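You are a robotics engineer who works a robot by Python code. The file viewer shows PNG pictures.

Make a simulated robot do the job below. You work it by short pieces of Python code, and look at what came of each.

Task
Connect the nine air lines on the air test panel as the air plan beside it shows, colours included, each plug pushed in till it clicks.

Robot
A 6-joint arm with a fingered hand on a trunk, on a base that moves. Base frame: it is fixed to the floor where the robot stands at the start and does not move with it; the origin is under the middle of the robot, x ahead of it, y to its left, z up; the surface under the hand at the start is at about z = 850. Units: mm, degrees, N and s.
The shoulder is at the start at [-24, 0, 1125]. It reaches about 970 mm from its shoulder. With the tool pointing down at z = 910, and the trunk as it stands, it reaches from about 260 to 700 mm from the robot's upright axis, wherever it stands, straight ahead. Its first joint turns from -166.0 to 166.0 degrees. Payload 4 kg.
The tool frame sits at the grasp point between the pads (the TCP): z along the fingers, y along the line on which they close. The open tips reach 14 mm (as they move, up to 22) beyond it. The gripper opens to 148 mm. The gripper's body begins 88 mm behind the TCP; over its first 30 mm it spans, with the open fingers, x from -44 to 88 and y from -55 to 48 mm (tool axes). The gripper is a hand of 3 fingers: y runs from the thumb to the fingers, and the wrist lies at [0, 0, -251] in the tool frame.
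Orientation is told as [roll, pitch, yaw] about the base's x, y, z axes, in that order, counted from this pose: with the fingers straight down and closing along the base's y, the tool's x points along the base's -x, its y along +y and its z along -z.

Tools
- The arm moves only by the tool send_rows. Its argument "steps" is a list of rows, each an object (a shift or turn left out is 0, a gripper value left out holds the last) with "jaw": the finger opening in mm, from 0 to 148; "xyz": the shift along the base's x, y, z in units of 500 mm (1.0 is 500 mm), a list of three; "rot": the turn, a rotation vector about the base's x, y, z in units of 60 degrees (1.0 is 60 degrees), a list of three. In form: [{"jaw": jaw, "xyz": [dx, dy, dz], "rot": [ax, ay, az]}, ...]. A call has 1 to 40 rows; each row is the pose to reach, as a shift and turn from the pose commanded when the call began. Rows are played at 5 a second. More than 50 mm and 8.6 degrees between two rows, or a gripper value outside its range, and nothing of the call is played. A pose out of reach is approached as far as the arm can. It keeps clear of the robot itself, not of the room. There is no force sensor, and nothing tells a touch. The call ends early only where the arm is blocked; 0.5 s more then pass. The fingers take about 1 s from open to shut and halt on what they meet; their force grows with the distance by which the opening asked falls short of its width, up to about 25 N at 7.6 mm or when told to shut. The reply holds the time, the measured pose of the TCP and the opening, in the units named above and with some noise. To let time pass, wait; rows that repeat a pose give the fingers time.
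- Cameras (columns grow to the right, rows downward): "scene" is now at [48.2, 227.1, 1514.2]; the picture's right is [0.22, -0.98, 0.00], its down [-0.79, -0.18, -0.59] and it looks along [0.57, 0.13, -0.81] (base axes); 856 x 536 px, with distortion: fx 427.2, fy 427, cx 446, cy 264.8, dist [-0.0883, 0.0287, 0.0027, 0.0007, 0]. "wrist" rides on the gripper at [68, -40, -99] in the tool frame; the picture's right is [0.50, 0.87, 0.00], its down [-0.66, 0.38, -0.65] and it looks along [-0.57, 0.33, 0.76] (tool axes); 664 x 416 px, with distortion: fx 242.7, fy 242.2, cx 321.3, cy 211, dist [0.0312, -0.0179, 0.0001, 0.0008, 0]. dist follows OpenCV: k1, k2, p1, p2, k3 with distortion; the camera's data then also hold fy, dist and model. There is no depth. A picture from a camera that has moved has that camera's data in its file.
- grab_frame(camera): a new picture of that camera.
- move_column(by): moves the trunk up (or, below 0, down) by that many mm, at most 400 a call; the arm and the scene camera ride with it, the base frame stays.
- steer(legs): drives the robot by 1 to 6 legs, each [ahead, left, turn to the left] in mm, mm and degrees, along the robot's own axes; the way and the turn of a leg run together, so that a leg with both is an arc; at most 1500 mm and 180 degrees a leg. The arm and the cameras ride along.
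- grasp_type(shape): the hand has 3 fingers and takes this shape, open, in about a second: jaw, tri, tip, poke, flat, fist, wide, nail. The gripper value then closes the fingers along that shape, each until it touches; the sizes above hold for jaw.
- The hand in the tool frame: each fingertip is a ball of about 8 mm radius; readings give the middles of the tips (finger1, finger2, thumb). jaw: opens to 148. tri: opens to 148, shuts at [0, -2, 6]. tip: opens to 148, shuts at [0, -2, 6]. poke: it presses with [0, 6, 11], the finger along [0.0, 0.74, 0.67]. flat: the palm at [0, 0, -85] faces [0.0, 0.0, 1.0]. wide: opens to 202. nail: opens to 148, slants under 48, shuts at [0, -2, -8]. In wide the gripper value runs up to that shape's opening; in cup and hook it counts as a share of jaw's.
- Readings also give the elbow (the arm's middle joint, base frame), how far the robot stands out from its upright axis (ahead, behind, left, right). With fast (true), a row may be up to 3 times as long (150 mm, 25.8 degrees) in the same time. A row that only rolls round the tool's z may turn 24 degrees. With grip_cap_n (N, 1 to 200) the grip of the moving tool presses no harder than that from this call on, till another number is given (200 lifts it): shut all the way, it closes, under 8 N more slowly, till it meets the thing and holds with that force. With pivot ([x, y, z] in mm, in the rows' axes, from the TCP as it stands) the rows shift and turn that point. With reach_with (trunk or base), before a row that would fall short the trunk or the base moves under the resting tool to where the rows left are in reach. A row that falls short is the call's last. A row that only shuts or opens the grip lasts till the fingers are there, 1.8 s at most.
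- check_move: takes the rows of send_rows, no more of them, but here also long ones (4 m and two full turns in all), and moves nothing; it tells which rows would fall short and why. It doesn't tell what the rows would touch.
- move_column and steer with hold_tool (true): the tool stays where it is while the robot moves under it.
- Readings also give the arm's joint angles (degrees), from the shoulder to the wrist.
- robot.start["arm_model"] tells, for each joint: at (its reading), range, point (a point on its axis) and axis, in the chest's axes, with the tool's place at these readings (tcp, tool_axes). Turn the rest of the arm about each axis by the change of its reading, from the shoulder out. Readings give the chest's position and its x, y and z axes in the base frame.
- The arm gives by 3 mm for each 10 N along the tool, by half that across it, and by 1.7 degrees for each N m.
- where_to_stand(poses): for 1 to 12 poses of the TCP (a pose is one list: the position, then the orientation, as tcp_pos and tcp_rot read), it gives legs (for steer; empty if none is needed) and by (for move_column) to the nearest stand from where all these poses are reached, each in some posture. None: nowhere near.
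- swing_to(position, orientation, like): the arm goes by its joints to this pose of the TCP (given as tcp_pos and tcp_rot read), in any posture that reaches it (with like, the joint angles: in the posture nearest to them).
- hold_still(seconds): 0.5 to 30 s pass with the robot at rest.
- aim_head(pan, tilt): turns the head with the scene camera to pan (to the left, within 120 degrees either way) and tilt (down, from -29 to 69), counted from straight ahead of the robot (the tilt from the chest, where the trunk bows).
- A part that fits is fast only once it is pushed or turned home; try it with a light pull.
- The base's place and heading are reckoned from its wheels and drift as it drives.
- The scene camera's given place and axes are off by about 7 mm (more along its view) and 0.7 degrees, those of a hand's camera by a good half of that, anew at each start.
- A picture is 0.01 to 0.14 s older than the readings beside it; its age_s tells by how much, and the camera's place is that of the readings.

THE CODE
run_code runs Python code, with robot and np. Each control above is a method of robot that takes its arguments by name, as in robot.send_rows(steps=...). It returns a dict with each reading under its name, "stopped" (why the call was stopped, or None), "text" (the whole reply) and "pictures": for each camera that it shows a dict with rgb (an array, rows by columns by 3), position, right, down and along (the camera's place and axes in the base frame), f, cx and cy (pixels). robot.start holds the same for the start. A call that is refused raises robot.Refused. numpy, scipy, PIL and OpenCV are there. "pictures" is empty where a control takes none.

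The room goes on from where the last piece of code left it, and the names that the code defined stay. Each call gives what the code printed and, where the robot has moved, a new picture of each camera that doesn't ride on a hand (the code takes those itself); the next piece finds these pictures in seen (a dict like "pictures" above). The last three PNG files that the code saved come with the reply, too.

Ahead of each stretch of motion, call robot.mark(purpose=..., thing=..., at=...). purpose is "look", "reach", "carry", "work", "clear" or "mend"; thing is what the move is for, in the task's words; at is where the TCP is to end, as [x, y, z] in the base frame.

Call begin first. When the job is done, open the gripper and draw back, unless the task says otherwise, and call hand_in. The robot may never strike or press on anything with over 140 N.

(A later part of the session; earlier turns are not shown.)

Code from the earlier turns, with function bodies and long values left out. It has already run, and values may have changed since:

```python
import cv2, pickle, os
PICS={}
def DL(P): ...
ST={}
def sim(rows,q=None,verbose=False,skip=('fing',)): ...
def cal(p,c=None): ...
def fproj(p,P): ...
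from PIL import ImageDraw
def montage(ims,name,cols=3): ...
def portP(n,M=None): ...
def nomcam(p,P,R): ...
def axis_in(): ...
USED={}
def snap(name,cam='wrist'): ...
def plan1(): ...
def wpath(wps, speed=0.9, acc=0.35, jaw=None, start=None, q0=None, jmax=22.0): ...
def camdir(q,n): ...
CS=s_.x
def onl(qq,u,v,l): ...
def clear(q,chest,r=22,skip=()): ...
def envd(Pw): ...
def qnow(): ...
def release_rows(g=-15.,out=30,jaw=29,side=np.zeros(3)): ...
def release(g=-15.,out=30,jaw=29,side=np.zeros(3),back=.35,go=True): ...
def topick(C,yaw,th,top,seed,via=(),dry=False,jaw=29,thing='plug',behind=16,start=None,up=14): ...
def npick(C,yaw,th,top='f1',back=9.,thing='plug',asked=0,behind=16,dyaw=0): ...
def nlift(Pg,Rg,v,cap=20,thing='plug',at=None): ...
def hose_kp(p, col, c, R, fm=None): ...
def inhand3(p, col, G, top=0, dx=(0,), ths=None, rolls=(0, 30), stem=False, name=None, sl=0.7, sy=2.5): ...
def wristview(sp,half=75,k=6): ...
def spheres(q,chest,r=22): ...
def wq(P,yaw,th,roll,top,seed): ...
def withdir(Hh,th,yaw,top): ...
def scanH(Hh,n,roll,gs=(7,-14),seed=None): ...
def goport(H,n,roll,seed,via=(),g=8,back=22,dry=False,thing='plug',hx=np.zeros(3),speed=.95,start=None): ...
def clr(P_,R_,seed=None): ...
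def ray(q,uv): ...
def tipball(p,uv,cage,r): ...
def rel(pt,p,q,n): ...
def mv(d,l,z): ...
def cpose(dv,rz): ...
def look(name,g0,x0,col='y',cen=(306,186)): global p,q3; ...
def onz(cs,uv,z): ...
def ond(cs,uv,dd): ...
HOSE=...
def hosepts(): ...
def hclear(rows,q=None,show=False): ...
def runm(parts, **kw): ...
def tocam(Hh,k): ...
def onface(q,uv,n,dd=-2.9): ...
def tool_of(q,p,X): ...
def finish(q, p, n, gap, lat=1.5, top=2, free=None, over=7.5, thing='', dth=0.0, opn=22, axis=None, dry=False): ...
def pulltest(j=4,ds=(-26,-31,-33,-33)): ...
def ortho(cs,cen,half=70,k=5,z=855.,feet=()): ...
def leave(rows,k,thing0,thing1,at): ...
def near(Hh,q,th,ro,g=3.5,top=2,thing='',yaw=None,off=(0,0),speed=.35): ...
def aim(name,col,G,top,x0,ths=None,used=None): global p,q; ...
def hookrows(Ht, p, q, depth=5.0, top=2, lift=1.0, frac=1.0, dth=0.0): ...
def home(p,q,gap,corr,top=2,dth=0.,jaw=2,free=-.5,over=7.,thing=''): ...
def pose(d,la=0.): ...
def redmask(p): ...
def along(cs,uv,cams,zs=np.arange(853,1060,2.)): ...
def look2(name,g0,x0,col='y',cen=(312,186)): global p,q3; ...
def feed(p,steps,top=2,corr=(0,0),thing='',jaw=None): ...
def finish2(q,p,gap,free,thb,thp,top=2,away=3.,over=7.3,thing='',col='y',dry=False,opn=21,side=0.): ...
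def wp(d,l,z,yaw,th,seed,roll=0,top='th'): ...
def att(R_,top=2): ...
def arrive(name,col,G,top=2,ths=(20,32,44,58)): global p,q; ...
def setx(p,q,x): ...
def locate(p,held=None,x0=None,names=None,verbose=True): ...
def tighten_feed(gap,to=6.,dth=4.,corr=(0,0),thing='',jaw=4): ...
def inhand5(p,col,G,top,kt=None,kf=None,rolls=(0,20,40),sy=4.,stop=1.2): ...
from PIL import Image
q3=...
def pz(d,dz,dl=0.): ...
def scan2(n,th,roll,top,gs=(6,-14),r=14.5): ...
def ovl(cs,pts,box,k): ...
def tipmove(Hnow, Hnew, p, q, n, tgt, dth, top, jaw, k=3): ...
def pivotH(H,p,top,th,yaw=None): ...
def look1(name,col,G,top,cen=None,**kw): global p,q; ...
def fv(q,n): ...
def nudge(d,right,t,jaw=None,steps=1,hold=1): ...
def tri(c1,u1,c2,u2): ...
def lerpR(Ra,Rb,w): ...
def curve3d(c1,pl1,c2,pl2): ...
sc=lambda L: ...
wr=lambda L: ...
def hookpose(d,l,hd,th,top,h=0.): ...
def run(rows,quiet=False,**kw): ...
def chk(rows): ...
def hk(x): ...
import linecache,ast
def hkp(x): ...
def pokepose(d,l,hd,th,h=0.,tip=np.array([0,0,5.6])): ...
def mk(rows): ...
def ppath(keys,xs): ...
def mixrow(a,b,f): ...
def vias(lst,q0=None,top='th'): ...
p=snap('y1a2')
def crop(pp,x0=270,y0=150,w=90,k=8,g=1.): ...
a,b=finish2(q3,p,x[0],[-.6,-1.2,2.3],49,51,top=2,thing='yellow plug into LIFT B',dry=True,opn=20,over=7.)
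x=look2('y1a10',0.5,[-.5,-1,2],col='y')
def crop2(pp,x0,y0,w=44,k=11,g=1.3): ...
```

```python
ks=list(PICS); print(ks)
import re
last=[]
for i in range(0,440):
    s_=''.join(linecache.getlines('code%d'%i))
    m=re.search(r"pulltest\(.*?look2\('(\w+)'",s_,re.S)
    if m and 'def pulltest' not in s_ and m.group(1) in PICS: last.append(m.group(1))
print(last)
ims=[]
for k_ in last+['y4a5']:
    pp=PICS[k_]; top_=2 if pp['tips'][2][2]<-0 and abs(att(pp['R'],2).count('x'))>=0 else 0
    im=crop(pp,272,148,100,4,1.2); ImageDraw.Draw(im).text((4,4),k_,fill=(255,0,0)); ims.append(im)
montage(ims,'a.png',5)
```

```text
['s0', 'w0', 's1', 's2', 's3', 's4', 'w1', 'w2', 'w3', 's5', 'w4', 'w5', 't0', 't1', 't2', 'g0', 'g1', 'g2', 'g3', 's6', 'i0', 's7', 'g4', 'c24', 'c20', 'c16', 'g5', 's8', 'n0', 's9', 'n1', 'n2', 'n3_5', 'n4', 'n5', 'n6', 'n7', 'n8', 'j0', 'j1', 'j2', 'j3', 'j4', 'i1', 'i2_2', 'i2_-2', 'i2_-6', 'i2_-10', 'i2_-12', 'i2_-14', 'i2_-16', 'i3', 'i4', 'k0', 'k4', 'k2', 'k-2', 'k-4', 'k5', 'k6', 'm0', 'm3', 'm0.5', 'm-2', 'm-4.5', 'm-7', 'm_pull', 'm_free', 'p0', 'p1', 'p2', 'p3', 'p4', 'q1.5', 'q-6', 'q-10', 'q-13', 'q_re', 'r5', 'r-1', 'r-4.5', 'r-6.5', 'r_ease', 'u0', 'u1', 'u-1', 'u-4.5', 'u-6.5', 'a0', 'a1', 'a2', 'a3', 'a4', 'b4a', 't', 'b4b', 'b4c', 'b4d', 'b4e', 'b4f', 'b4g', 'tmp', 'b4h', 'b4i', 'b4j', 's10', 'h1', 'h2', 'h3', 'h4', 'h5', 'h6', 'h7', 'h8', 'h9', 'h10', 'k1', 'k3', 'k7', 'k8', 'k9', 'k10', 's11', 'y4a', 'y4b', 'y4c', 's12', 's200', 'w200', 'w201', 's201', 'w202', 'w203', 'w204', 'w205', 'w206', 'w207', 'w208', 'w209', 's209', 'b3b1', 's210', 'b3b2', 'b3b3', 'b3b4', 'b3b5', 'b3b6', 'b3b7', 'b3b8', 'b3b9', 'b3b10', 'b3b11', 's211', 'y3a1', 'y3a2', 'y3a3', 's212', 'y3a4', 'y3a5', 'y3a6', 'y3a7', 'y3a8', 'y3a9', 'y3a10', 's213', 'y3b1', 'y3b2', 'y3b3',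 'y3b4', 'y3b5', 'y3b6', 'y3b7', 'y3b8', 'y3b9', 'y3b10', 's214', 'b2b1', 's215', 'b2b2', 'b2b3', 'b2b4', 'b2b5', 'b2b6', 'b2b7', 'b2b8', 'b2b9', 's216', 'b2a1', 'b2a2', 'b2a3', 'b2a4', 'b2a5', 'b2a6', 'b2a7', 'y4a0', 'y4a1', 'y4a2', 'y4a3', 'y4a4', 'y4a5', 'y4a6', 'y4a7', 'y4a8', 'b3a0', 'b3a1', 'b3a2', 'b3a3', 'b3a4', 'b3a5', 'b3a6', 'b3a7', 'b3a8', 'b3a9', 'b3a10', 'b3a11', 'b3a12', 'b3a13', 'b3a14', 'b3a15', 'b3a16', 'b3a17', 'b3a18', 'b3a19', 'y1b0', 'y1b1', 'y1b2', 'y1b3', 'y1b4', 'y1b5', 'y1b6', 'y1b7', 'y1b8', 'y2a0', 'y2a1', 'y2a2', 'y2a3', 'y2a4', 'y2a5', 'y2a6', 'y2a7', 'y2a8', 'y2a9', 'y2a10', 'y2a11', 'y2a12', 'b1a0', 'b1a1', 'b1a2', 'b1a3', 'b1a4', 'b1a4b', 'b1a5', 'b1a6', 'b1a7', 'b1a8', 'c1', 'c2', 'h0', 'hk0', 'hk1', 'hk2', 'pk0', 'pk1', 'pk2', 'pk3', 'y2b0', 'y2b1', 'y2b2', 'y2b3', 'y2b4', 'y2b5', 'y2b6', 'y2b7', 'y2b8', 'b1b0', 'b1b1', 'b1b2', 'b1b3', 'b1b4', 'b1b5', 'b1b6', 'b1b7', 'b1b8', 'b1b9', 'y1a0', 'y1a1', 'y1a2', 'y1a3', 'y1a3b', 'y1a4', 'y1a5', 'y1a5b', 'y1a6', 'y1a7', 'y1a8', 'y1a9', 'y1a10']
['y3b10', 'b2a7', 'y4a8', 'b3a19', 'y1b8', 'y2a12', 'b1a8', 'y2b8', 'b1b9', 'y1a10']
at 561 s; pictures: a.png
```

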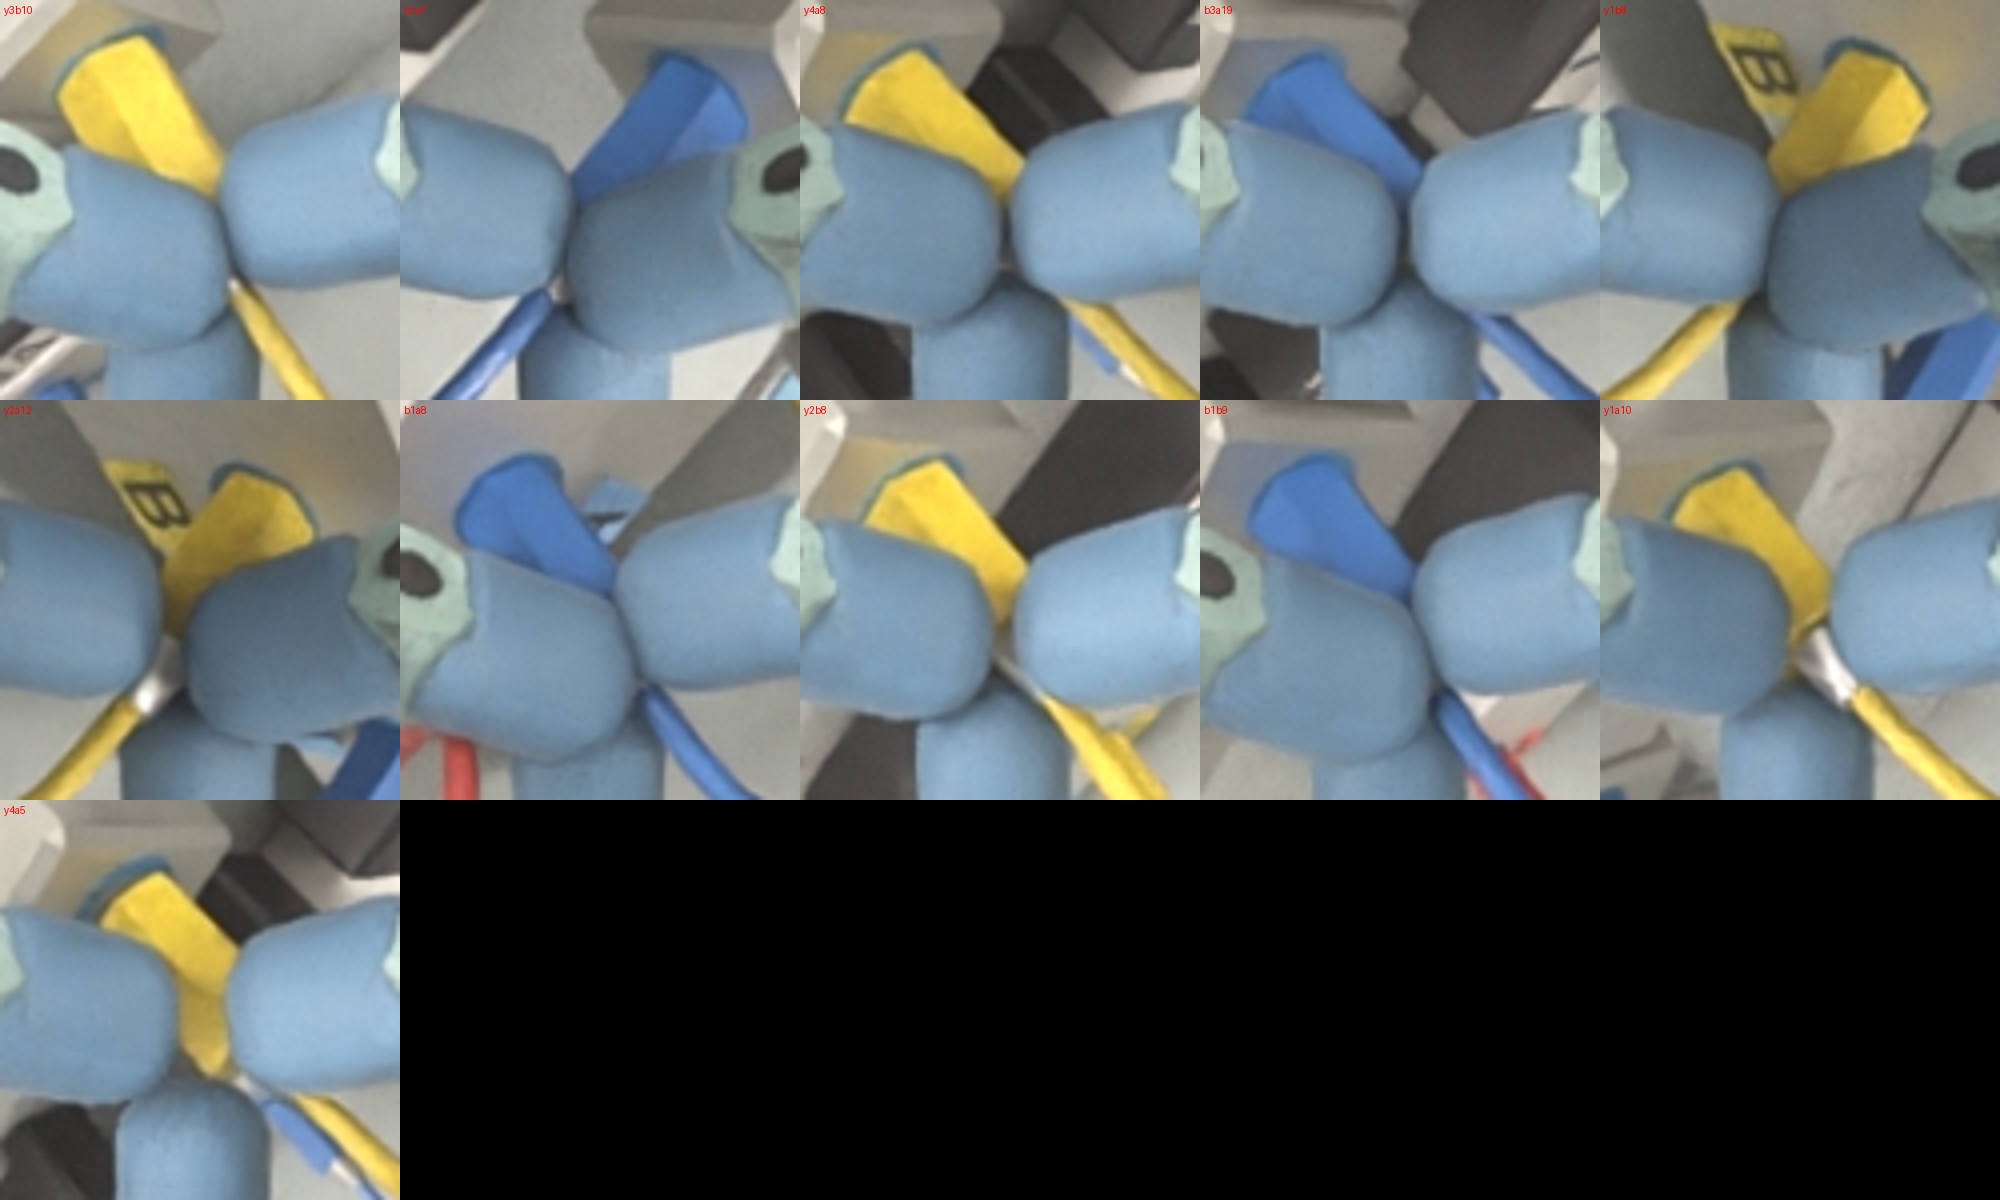

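```python
def rimfit(k_,port,avg=None):
    pp=dict(PICS[k_]); 
    if avg is not None: pp['rgb']=avg
    qq=nomcam(pp,pp['P'],pp['R']); u_=camdir(qq,port); v_=np.cross(axis_in(),u_); c_=portP(port)
    g=np.arange(-16,16,.05); X,Y=np.meshgrid(g,-g); W=c_+X.reshape(-1,1)*v_+Y.reshape(-1,1)*u_; uv=fproj(qq,W)
    I=cv2.remap(pp['rgb'].astype('f4'),uv[:,0].reshape(X.shape).astype('f4'),uv[:,1].reshape(X.shape).astype('f4'),cv2.INTER_CUBIC)
    yl=(I[...,0]-I[...,2])/(I.sum(2)/3+10); m=yl>.75; ys,xs=np.nonzero(m[:450]); top_=ys.min(); xc=int(np.mean(xs[ys<top_+70]))
    out=[]
    for dx in (-80,-60,-40,-20,0,20,40,60,80):
        col=I[:,xc+dx-4:xc+dx+5].mean(1); R_=col[:,0]; ye=np.argmax(yl[:,xc+dx-4:xc+dx+5].mean(1)>.75); a0=max(ye-110,0)
        face=np.median(R_[a0:a0+25]); yel=np.median(R_[ye+25:ye+45]); im_=a0+np.argmin(R_[a0:ye+5])
        out.append((np.clip(1-R_[a0:im_]/face,-.1,1).sum()+np.clip(1-R_[im_:ye+25]/yel,-.1,1).sum())*.05)
    w=qq['position']-c_; el=np.degrees(np.arcsin(-w@axis_in()/np.linalg.norm(w)))
    print(k_,port,'el %.0f'%el,np.round(out,1),'mean %.2f'%np.mean(out))
    im=Image.fromarray(np.clip(I*1.2,0,255).astype('u1')).crop((xc-220,top_-140,xc+220,top_+200)); ImageDraw.Draw(im).text((4,4),k_+' '+port,fill=(255,0,0)); return im
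avg=np.mean([robot.grab_frame(camera='wrist')['pictures']['wrist']['rgb'].astype('f4') for _ in range(6)],0)
ims=[rimfit(a_,b_) for a_,b_ in [('y3b10','SB'),('y4a8','GB'),('y1b8','2B'),('y2a12','1B'),('y2b8','TB'),('y1a9','LB'),('y4a5','GB')]]+[rimfit('y1a10','LB',avg)]
montage(ims,'a.png',4)
```

```text
y3b10 SB el 24 [1.1 1.  1.  0.9 1.  1.  1.2 1.3 1.4] mean 1.10
y4a8 GB el 29 [1.3 1.2 1.1 1.2 1.2 1.1 1.3 1.4 1.4] mean 1.24
y1b8 2B el 34 [1.9 1.5 1.5 1.1 0.8 1.1 1.3 1.4 1.6] mean 1.34
y2a12 1B el 33 [1.2 1.3 0.9 1.1 0.9 0.8 0.9 1.  1. ] mean 1.01
y2b8 TB el 33 [0.8 0.8 0.7 0.8 0.9 1.  1.2 1.2 1.2] mean 0.94
y1a9 LB el 33 [1.1 1.  0.8 0.8 0.9 1.2 1.2 1.2 1.1] mean 1.04
y4a5 GB el 27 [1.4 2.6 2.3 2.9 3.1 3.1 3.  3.1 2.3] mean 2.65
y1a10 LB el 34 [1.3 1.2 1.  0.9 1.  1.2 1.2 1.4 1.4] mean 1.16
at 561 s; pictures: a.png
```

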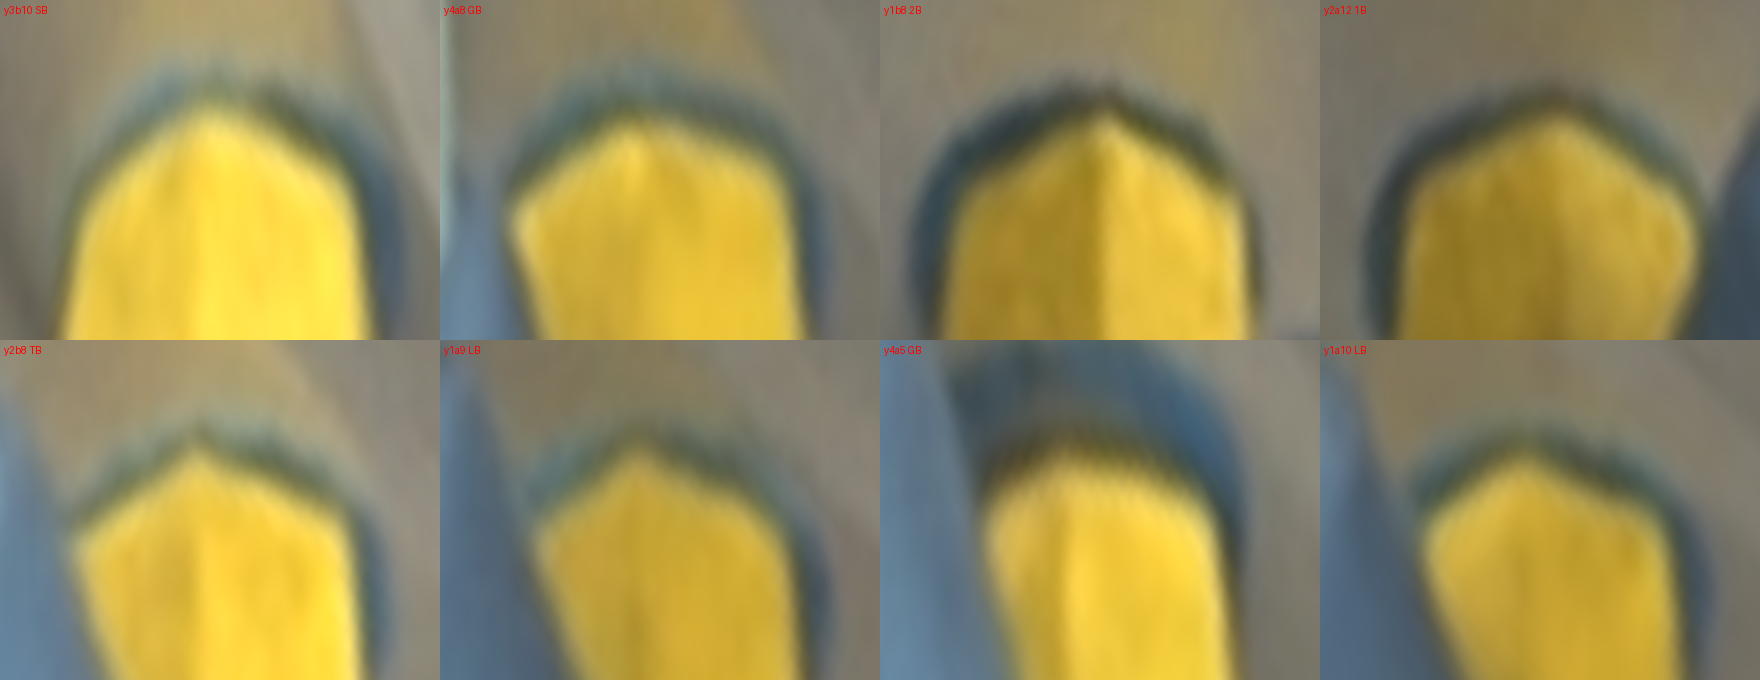

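```python
USED['LB']=1
HOSE['LB']=[[721,-36,1068],[695,-34,1052],[650,-30,1000],[590,-30,930],[530,-40,890]]
P0,R_=ST['cP'],ST['cR']; u=ST['u']
rel_rows=[(P0+u*1.5-axis_in()*.5,R_,17),(P0+u*14-axis_in()*5,R_,22)]
via=vias([(690,-40,1092,3,47,-8),(590,-45,1092,10,44,-6),(470,-45,1070,16,40,-3)])
rows=wpath(via,speed=.95,jaw=27,start=rel_rows[-1]); k_=len(rows)
rows=rel_rows+[(a_,b_,float(np.interp(DL(a_)[0],[470,560,660],[120,90,27]))) for a_,b_,_ in rows]
sim(rows,verbose=True); hclear(rows[3:]); chk(rows)
```

```text
(690, -40, 1092, 3) [ -3.   8. 119.  87.  18.  87.] 0.0
(590, -45, 1092, 10) [  5.  -3. 132.  78.  27.  83.] 0.0
(470, -45, 1070, 16) [ 16. -15. 147.  71.  35.  73.] 0.0
0 [ 732.13  -35.21 1066.73] [ -6.21  14.65 116.27 124.87  14.87  55.63] 0.0 1 (73, 'plugs', 'cam')
1 [ 727.6   -37.55 1079.  ] [ -5.81  12.9  116.48 119.    14.32  61.43] 0.0 6 (84, 'plugs', 'hand-92')
2 [ 717.11  -38.29 1087.74] [ -4.55  11.07 116.32 100.25  15.25  78.72] 0.0 19 (96, 'plugs', 'hand-92')
3 [ 688.76  -40.08 1092.  ] [ -2.63   7.69 119.    86.6   17.79  86.66] 0.0 14 (115, 'plugs', 'cam')
4 [ 645.74  -42.93 1092.  ] [  0.47   3.1  124.51  81.72  21.76  85.48] 0.0 6 (111, 'sign', 'cam')
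5 [ 602.39  -44.85 1092.  ] [  3.87  -1.62 130.12  78.91  25.55  83.77] 0.0 6 (109, 'sign', 'cam')
6 [ 559.07  -45.   1089.97] [  7.32  -6.35 135.62  76.02  28.85  81.41] 0.0 5 (120, 'sign', 'cam')
7 [ 516.42  -45.   1082.09] [ 11.14 -10.42 140.99  73.49  31.77  77.99] 0.0 5 (138, 'sign', 'cam')
8 [ 485.43  -45.   1074.21] [ 14.27 -13.18 144.94  71.95  33.69  75.01] 0.0 4 (155, 'sign', 'cam')
9 [ 470.  -45. 1070.] [ 15.98 -14.56 146.94  71.29  34.58  73.42] 0.0 2 (164, 'sign', 'cam')
rows 10 end q [ 15.98 -14.56 146.94  71.29  34.58  73.42] max dq 19 max err 0.0 clear (73, 'plugs', 'cam', 0)
hoses {'LA': (62, 'fing2b', 0), 'AIR': (130, 'fing4b', 0), '2A': (169, 'fing2a', 0), 'GA': (158, 'fing4a', 0), '2B': (191, 'fing2a', 0), '1B': (156, 'fing2a', 0), 'TB': (93, 'fing4a', 0), 'TA': (39, 'fing2a', 0), 'LB': (37, 'fing0a', 0)}
every row is in reach
fingertips at the last pose, as now bent (base frame): [[458.0, 76.0, 1073.0], [446.0, 96.0, 1075.0], [463.0, 92.0, 1085.0]]
at 561 s; pictures: scene
```

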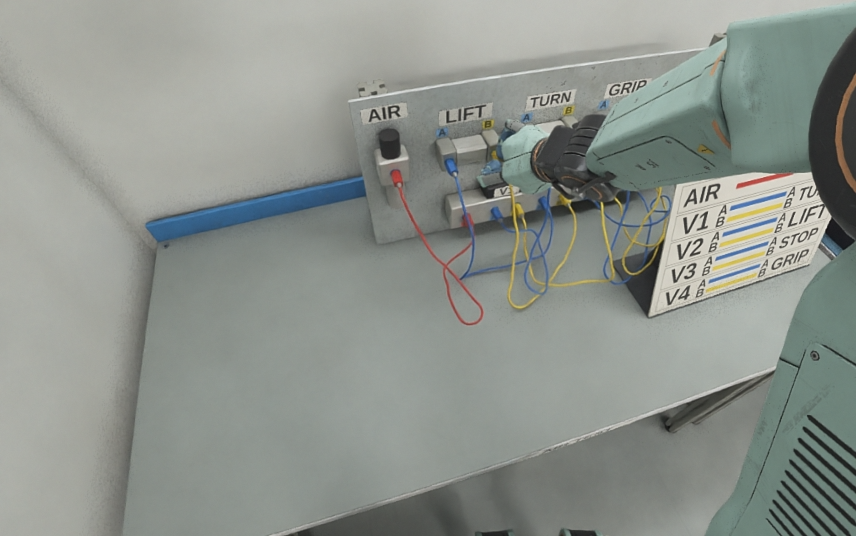

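```python
via=vias([(690,-40,1092,3,47,-8),(595,-45,1088,10,44,-6),(485,-50,1055,16,40,-3)])
rows=wpath(via,speed=.95,jaw=27,start=rel_rows[-1])
rows=rel_rows+[(a_,b_,float(np.interp(DL(a_)[0],[485,570,665],[120,90,27]))) for a_,b_,_ in rows]
sim(rows); hclear(rows[3:]); chk(rows)
robot.mark(purpose='clear',thing='yellow plug in LIFT B',at=[float(v) for v in rows[-1][0]])
run(rows)
fr=[robot.grab_frame(camera='scene')['pictures']['scene'] for _ in range(5)]
av=np.mean([f_['rgb'].astype('f4') for f_ in fr],0)
Image.fromarray(np.clip(av[50:350,350:856],0,255).astype('u1')).resize((2024,1200),Image.LANCZOS).save('a.png')
p=snap('end'); Image.fromarray(p['rgb']).resize((1328,832),Image.BICUBIC).save('w.png')
```

```text
(690, -40, 1092, 3) [ -3.   8. 119.  87.  18.  87.] 0.0
(595, -45, 1088, 10) [  4.  -2. 131.  79.  26.  82.] 0.0
(485, -50, 1055, 16) [ 15. -10. 146.  77.  33.  68.] 0.0
rows 10 end q [ 14.92 -10.01 145.76  76.56  32.91  67.97] max dq 18 max err 0.0 clear (73, 'plugs', 'cam', 0)
hoses {'LA': (61, 'fing2b', 0), 'AIR': (129, 'fing4b', 0), '2A': (169, 'fing2a', 0), 'GA': (158, 'fing4a', 0), '2B': (190, 'fing2a', 0), '1B': (155, 'fing2a', 0), 'TB': (93, 'fing4a', 0), 'TA': (38, 'fing2a', 0), 'LB': (36, 'fing0a', 0)}
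every row is in reach
fingertips at the last pose, as now bent (base frame): [[474.0, 75.0, 1058.0], [462.0, 95.0, 1060.0], [478.0, 92.0, 1070.0]]
t 563.2 tcp [ 482.76  -48.74 1057.1 ] err [-2.24  1.26  2.1 ] rot err 0.16 open 111.5 q [ 15.1 -10.5 145.9  76.1  33.2  68.5]
at 563 s; pictures: scene, w.png
```

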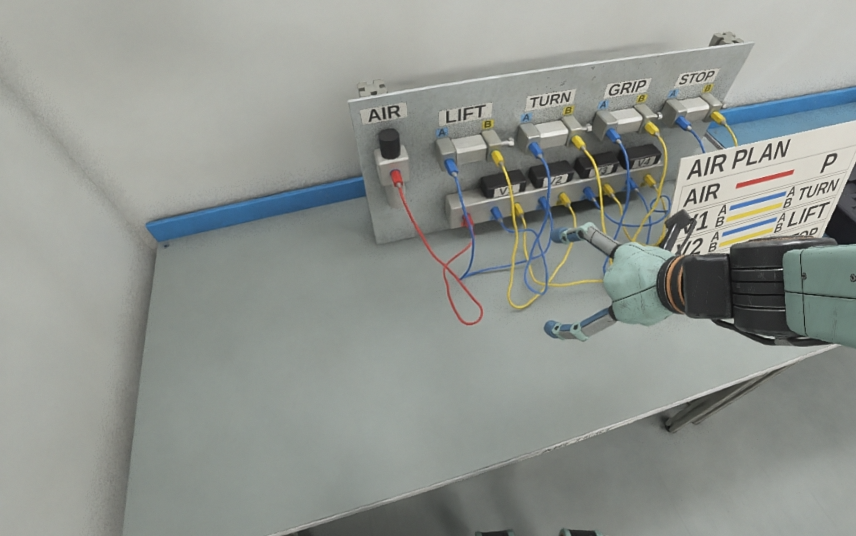

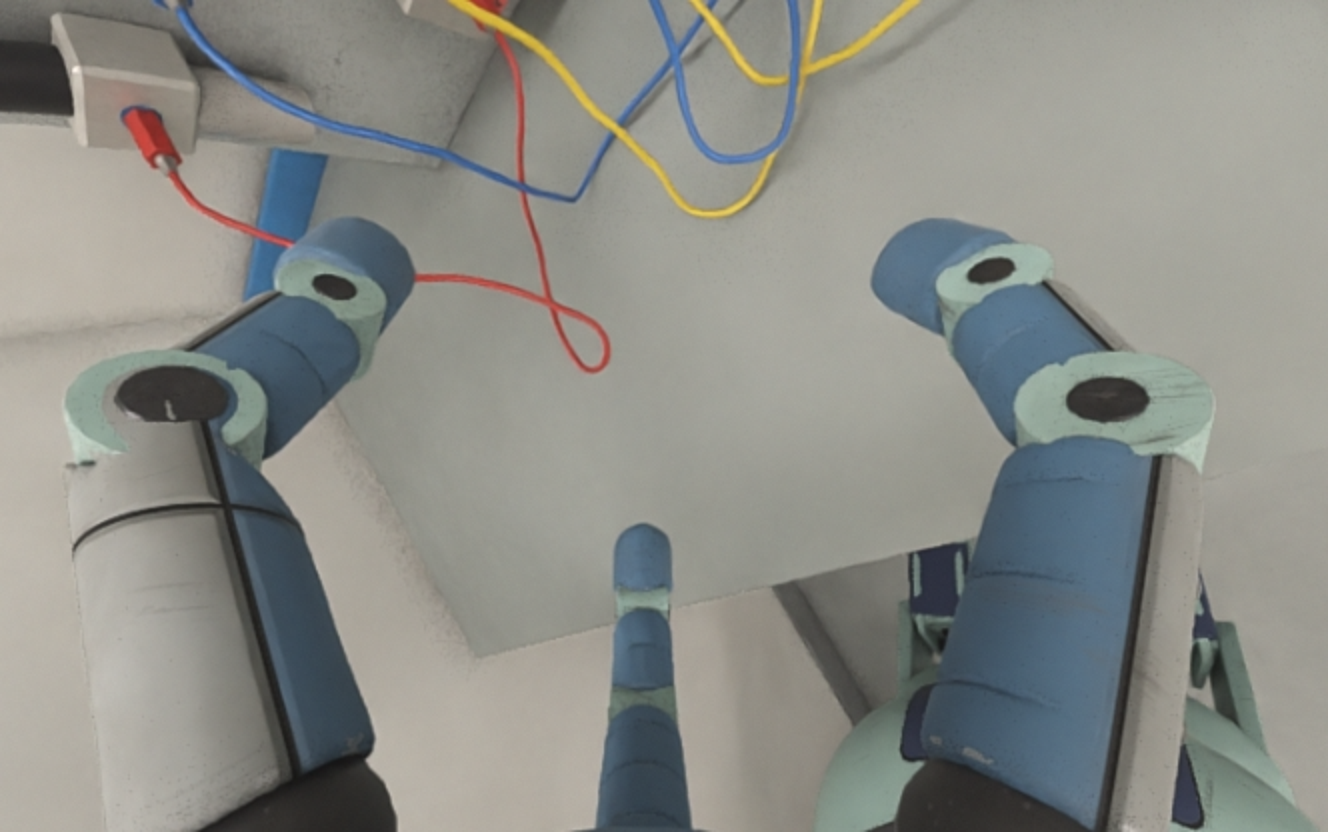

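```python
fr=[robot.grab_frame(camera='scene')['pictures']['scene'] for _ in range(6)]
av=np.mean([f_['rgb'].astype('f4') for f_ in fr],0); cs=cal(fr[0],CS)
Image.fromarray(np.clip(av[50:340,360:790],0,255).astype('u1')).resize((1720,1160),Image.LANCZOS).save('fin1.png')
ims=[]
for m in ['AIR','LA','LB','TA','TB','GA','GB','SA','SB','P','1A','1B','2A','2B','3A','3B','4A','4B']:
    c_=fproj(cs,np.array([portP(m),portP(m)-axis_in()*25.5])); x0,y0=(c_.mean(0)-14).round().astype(int)
    im=Image.fromarray(np.clip(av[y0:y0+28,x0:x0+28],0,255).astype('u1')).resize((280,280),Image.BICUBIC); d_=ImageDraw.Draw(im); d_.text((4,4),m,fill=(255,0,255))
    for v in (c_-[x0,y0]+.5)*10: d_.ellipse([v[0]-3,v[1]-3,v[0]+3,v[1]+3],outline=(255,0,255))
    ims.append(im)
montage(ims,'fin2.png',6); print(sorted(USED))
```

```text
['1A', '1B', '2A', '2B', '3A', '3B', '4A', '4B', 'AIR', 'GA', 'GB', 'LA', 'LB', 'P', 'SA', 'SB', 'TA', 'TB']
at 563 s; pictures: fin1.png, fin2.png
```

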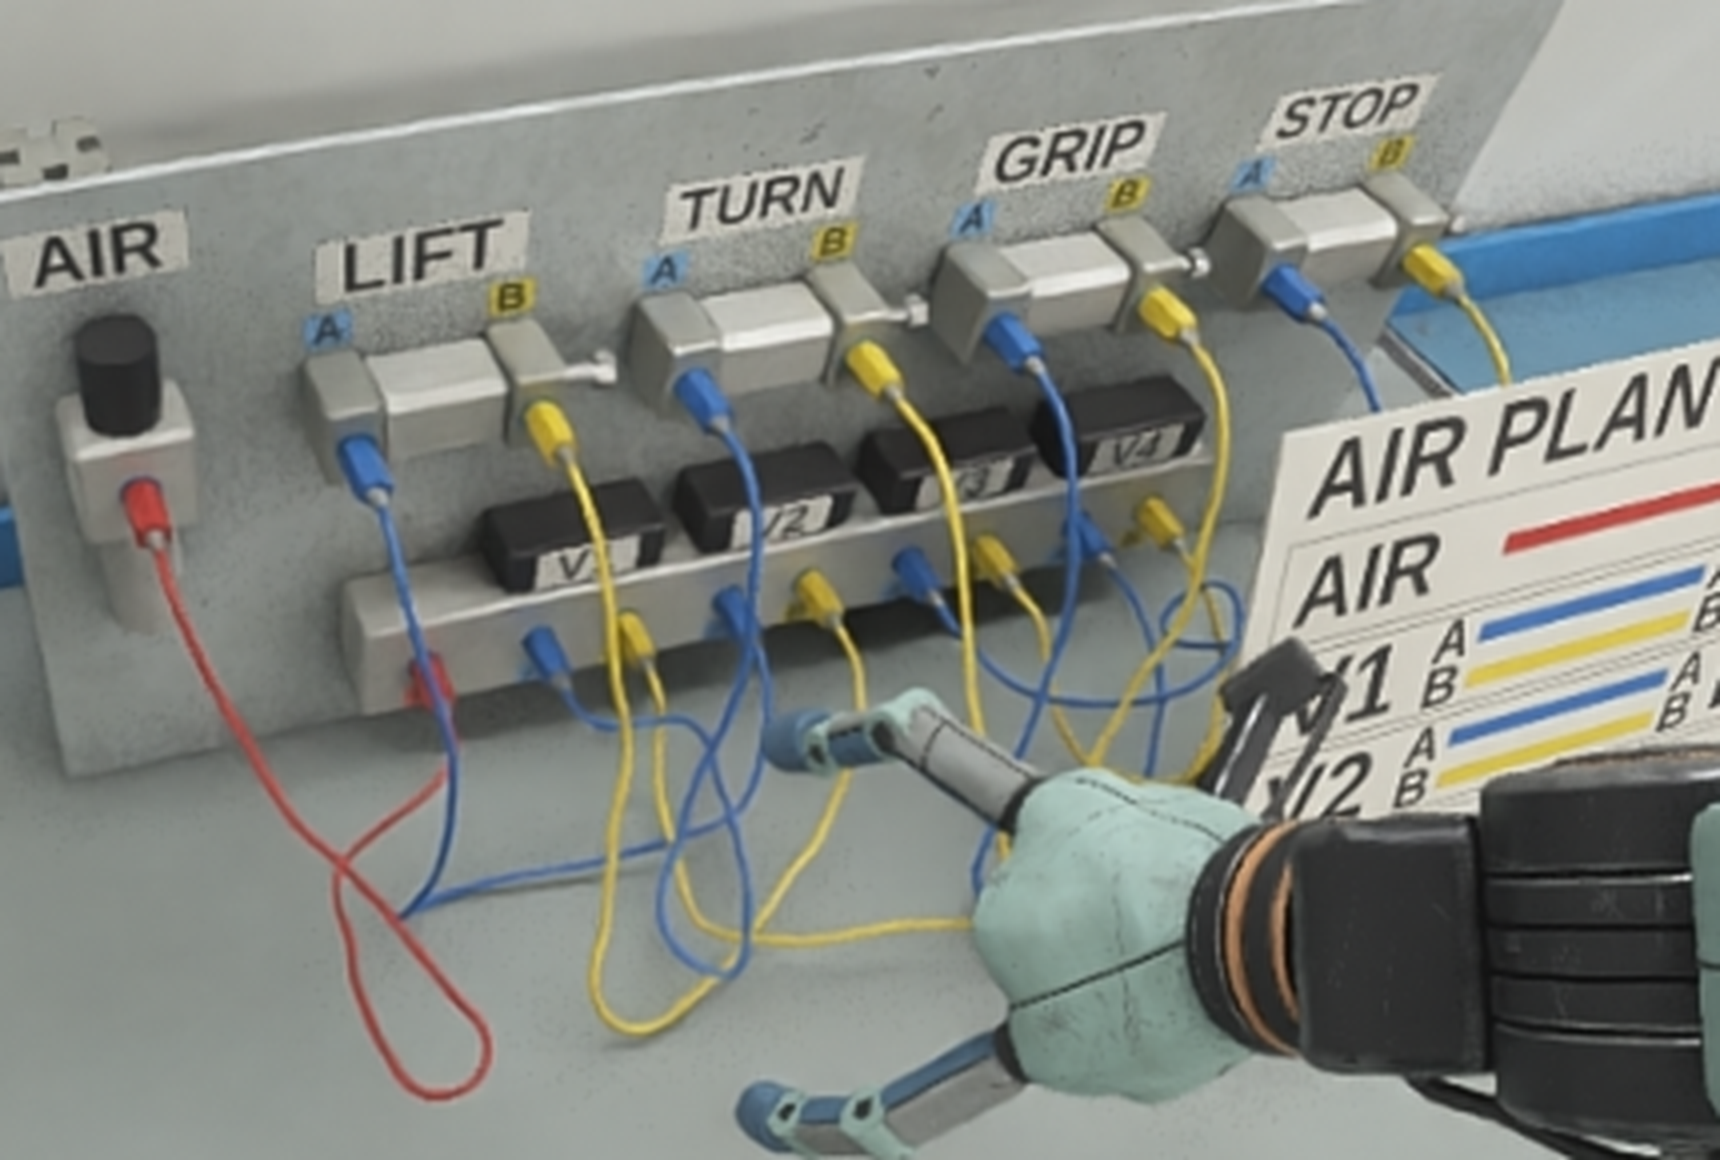

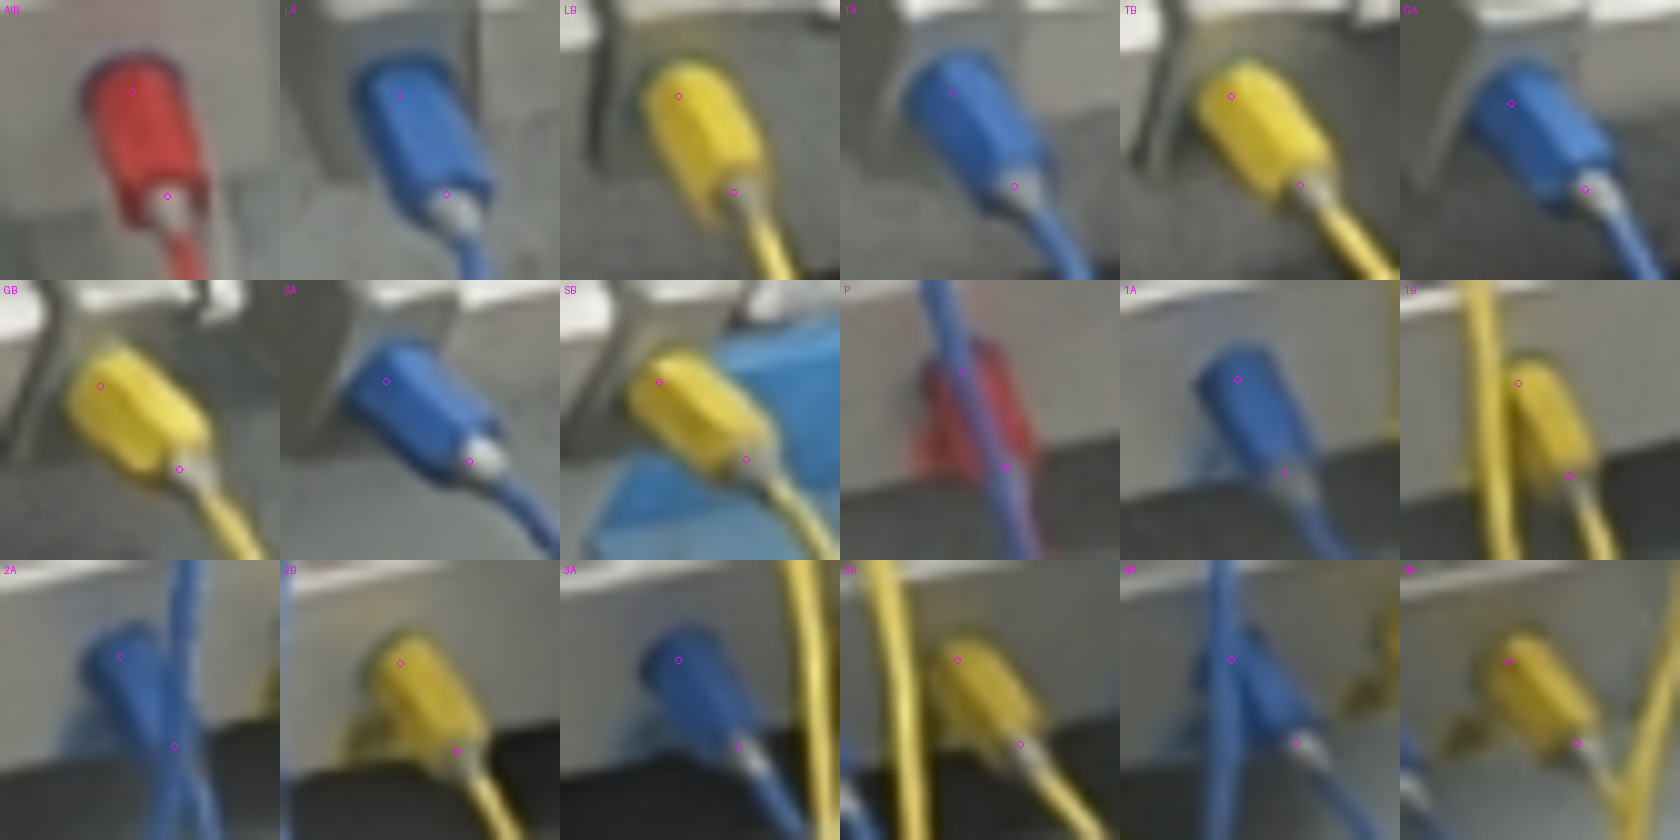

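```python
def sidecrop(k_,port,half=20,k=11):
    pp=PICS[k_]; qq=nomcam(pp,pp['P'],pp['R']); c_=fproj(qq,portP(port)-axis_in()*6)[0]; w=qq['position']-portP(port); dist=np.linalg.norm(w)
    half=int(round(17*242/dist))+2; x0,y0=(c_-half).round().astype(int)
    if x0<0 or y0<0 or x0+2*half>664 or y0+2*half>416: return None
    im=Image.fromarray(np.clip(pp['rgb'][y0:y0+2*half,x0:x0+2*half]*1.2,0,255).astype('u1')).resize((330,330),Image.BICUBIC)
    ImageDraw.Draw(im).text((4,4),'%s %s d%.0f el%.0f'%(k_,port,dist,np.degrees(np.arcsin(-w@axis_in()/dist))),fill=(255,0,255)); return im
ims=[]
for port in ('AIR','LA'):
    c_=[]
    for k_,pp in PICS.items():
        if 'R' not in pp or pp['rgb'].shape[1]!=664: continue
        qq=nomcam(pp,pp['P'],pp['R']); w=qq['position']-portP(port)
        if np.linalg.norm(w)<175: c_.append(k_)
    print(port,c_)
    for k_ in [x_ for x_ in c_ if not x_.startswith(('y1a','b1b','pk','hk'))][-4:]+['y1a10','y1a3']:
        im=sidecrop(k_,port)
        if im is not None: ims.append(im)
montage(ims,'fin3.png',6)
```

```text
AIR ['i0', 'n6', 'n7', 'n8', 'i1', 'i2_2', 'i2_-2', 'i2_-6', 'i2_-10', 'i2_-12', 'i2_-14', 'i2_-16', 'i3', 'i4', 'k0', 'k-2', 'k-4', 'm0', 'm3', 'm0.5', 'm-2', 'm-4.5', 'm-7', 'm_pull', 'p3', 'p4', 'q1.5', 'q-6', 'q-10', 'q-13', 'q_re', 'r5', 'r-1', 'r-4.5', 'r-6.5', 'r_ease', 'u0', 'u1', 'u-1', 'u-4.5', 'u-6.5', 'a0', 'a1', 'a2', 'a3', 'a4', 'b4f', 'b4g', 'tmp', 'b4h', 'b4i', 'b4j', 'h1', 'h2', 'h3', 'h4', 'h5', 'h6', 'h7', 'h8', 'h9', 'h10', 'b3b1', 'y3b1', 'y3b2', 'b2b3', 'b2b4', 'b2a1', 'y2a8', 'y2a9', 'pk0', 'pk2', 'pk3', 'y2b0', 'y2b1', 'b1b0', 'y1a0', 'y1a1']
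LA ['i0', 'g5', 'n0', 'n1', 'n2', 'n3_5', 'n4', 'n5', 'n6', 'n7', 'n8', 'j0', 'j1', 'j2', 'j3', 'j4', 'i1', 'i2_2', 'i2_-2', 'i2_-6', 'i2_-10', 'i2_-12', 'i2_-14', 'i2_-16', 'i3', 'i4', 'k0', 'k-2', 'k-4', 'm0', 'm3', 'm0.5', 'm-2', 'm-4.5', 'm-7', 'm_pull', 'm_free', 'p0', 'p1', 'p2', 'p3', 'p4', 'q1.5', 'q-6', 'q-10', 'q-13', 'q_re', 'r5', 'r-1', 'r-4.5', 'r-6.5', 'r_ease', 'u0', 'u1', 'u-1', 'u-4.5', 'u-6.5', 'a0', 'a1', 'a2', 'a3', 'a4', 't', 'b4c', 'b4f', 'b4g', 'tmp', 'b4h', 'b4i', 'b4j', 'h1', 'h2', 'h3', 'h4', 'h5', 'h6', 'h7', 'h8', 'h9', 'h10', 'b3b1', 'b3b2', 'b2b3', 'b2b4', 'b3a0', 'b3a1', 'y1b2', 'y2a2', 'y2a3', 'y2a4', 'y2a5', 'y2a6', 'y2a7', 'y2a8', 'y2a9', 'y2a10', 'y2a11', 'y2a12', 'b1a2', 'b1a3', 'b1a4', 'b1a4b', 'b1a5', 'b1a6', 'b1a7', 'b1a8']
at 563 s; pictures: fin3.png
```

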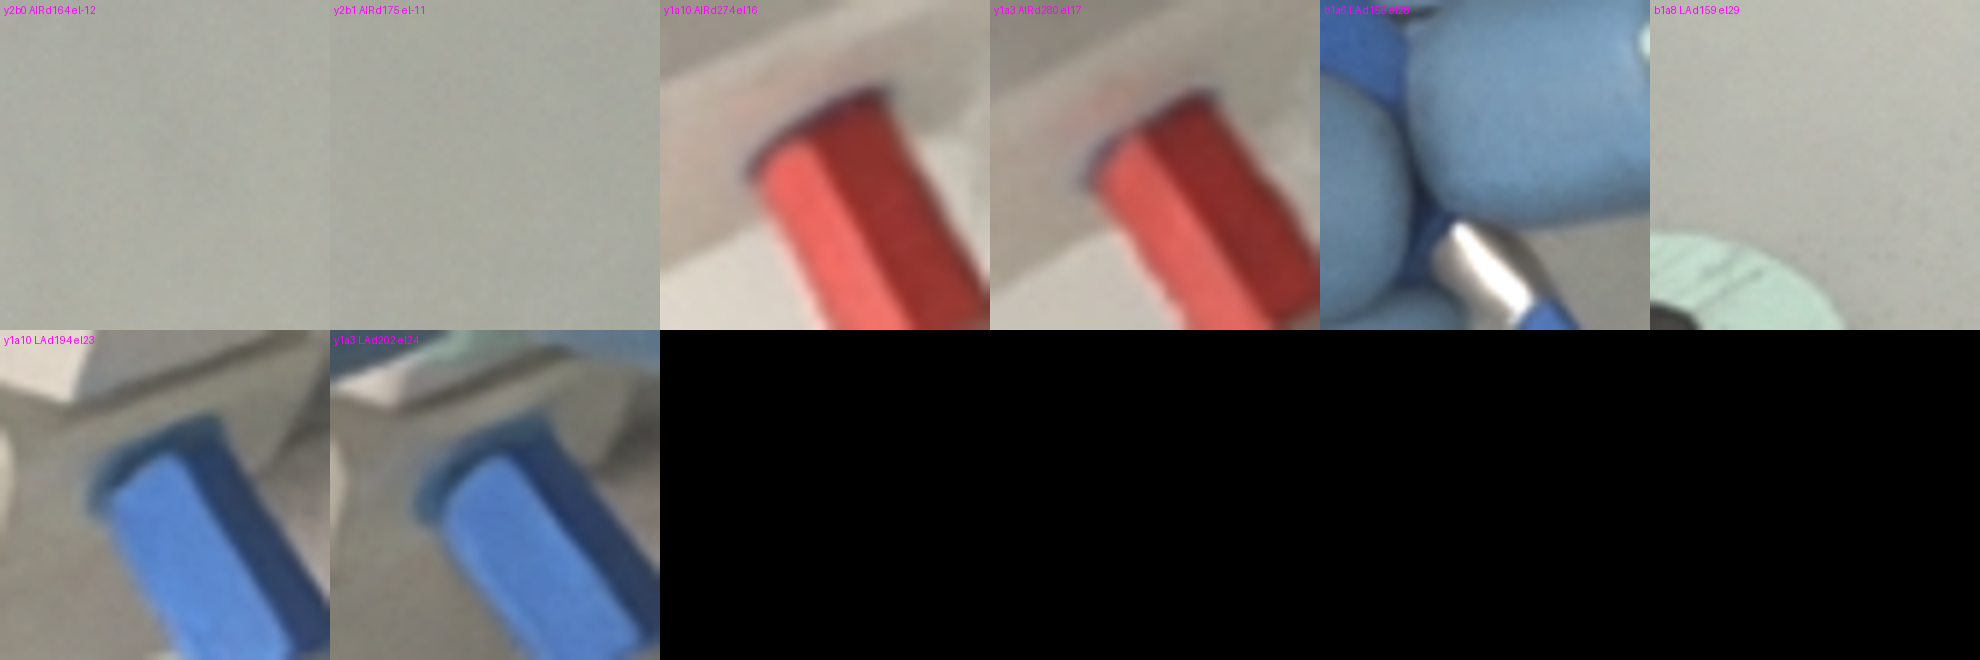

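```python
al={i:''.join(linecache.getlines('code%d'%i)) for i in range(0,200)}
print([(i,re.findall(r"USED\[[^\]]*\]|USED=[^\n;]*",s_)) for i,s_ in al.items() if re.search(r"USED(\[[^\]]*\])?=",s_)])
print([(i,re.findall(r"n='(\w+)'",s_)) for i,s_ in al.items() if re.search(r"\bn='",s_)])
for k_ in ['m-7','m_pull','u-6.5','a0','a4','b4c','b4e','b4f','b4g','b4h','b4i','b4j','h1','h6','h7','h8','h9','h10']:
    print(k_,DL(PICS[k_]['P']).round(0),end=' | ')
ims=[]
for k_,port in [('y1a10','LA'),('y1a3','LA'),('y1a4','LA'),('y1a8','LA'),('b1b9','LA'),('b1b3','LA'),('y1a10','TA'),('y1a3','TA'),('y1a10','1A'),('b1b9','2A'),('y2b8','3A'),('y2b8','GA')]:
    im=sidecrop(k_,port)
    if im is not None: ims.append(im)
montage(ims,'fin3.png',6)
```

```text
[(62, ['USED={}', 'USED[n]']), (63, ['USED[n]', 'USED[n]']), (66, ["USED['P']"]), (90, ["USED['AIR']"]), (128, ["USED['LA']"]), (129, ["USED['LA']"]), (130, ["USED['LA']"]), (141, ['USED[n]']), (145, ["USED['2A']"]), (170, ['USED[n]']), (171, ['USED[n]']), (172, ['USED[n]']), (177, ['USED[n]']), (183, ["USED['4B']"]), (193, ['USED[n]']), (195, ['USED[n]']), (197, ['USED[n]'])]
[(72, ['AIR']), (80, ['AIR']), (98, ['LA']), (124, ['LA']), (136, ['2A']), (159, ['4B']), (187, ['4A'])]
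m-7 [735.   6. 930.] | m_pull [733.   6. 930.] | u-6.5 [ 733.  130. 1072.] | a0 [ 733.  130. 1072.] | a4 [ 732.  131. 1071.] | b4c [637. -67. 884.] | b4e [633.  -4. 904.] | b4f [ 715.   39. 1081.] | b4g [ 731.   38. 1080.] | b4h [ 725.   37. 1082.] | b4i [ 732.   38. 1082.] | b4j [ 732.   38. 1082.] | h1 [ 706.   38. 1077.] | h6 [757.  42. 969.] | h7 [ 705.   44. 1075.] | h8 [ 722.   45. 1076.] | h9 [ 733.   43. 1078.] | h10 [ 731.   45. 1077.] |
at 563 s; pictures: fin3.png
```

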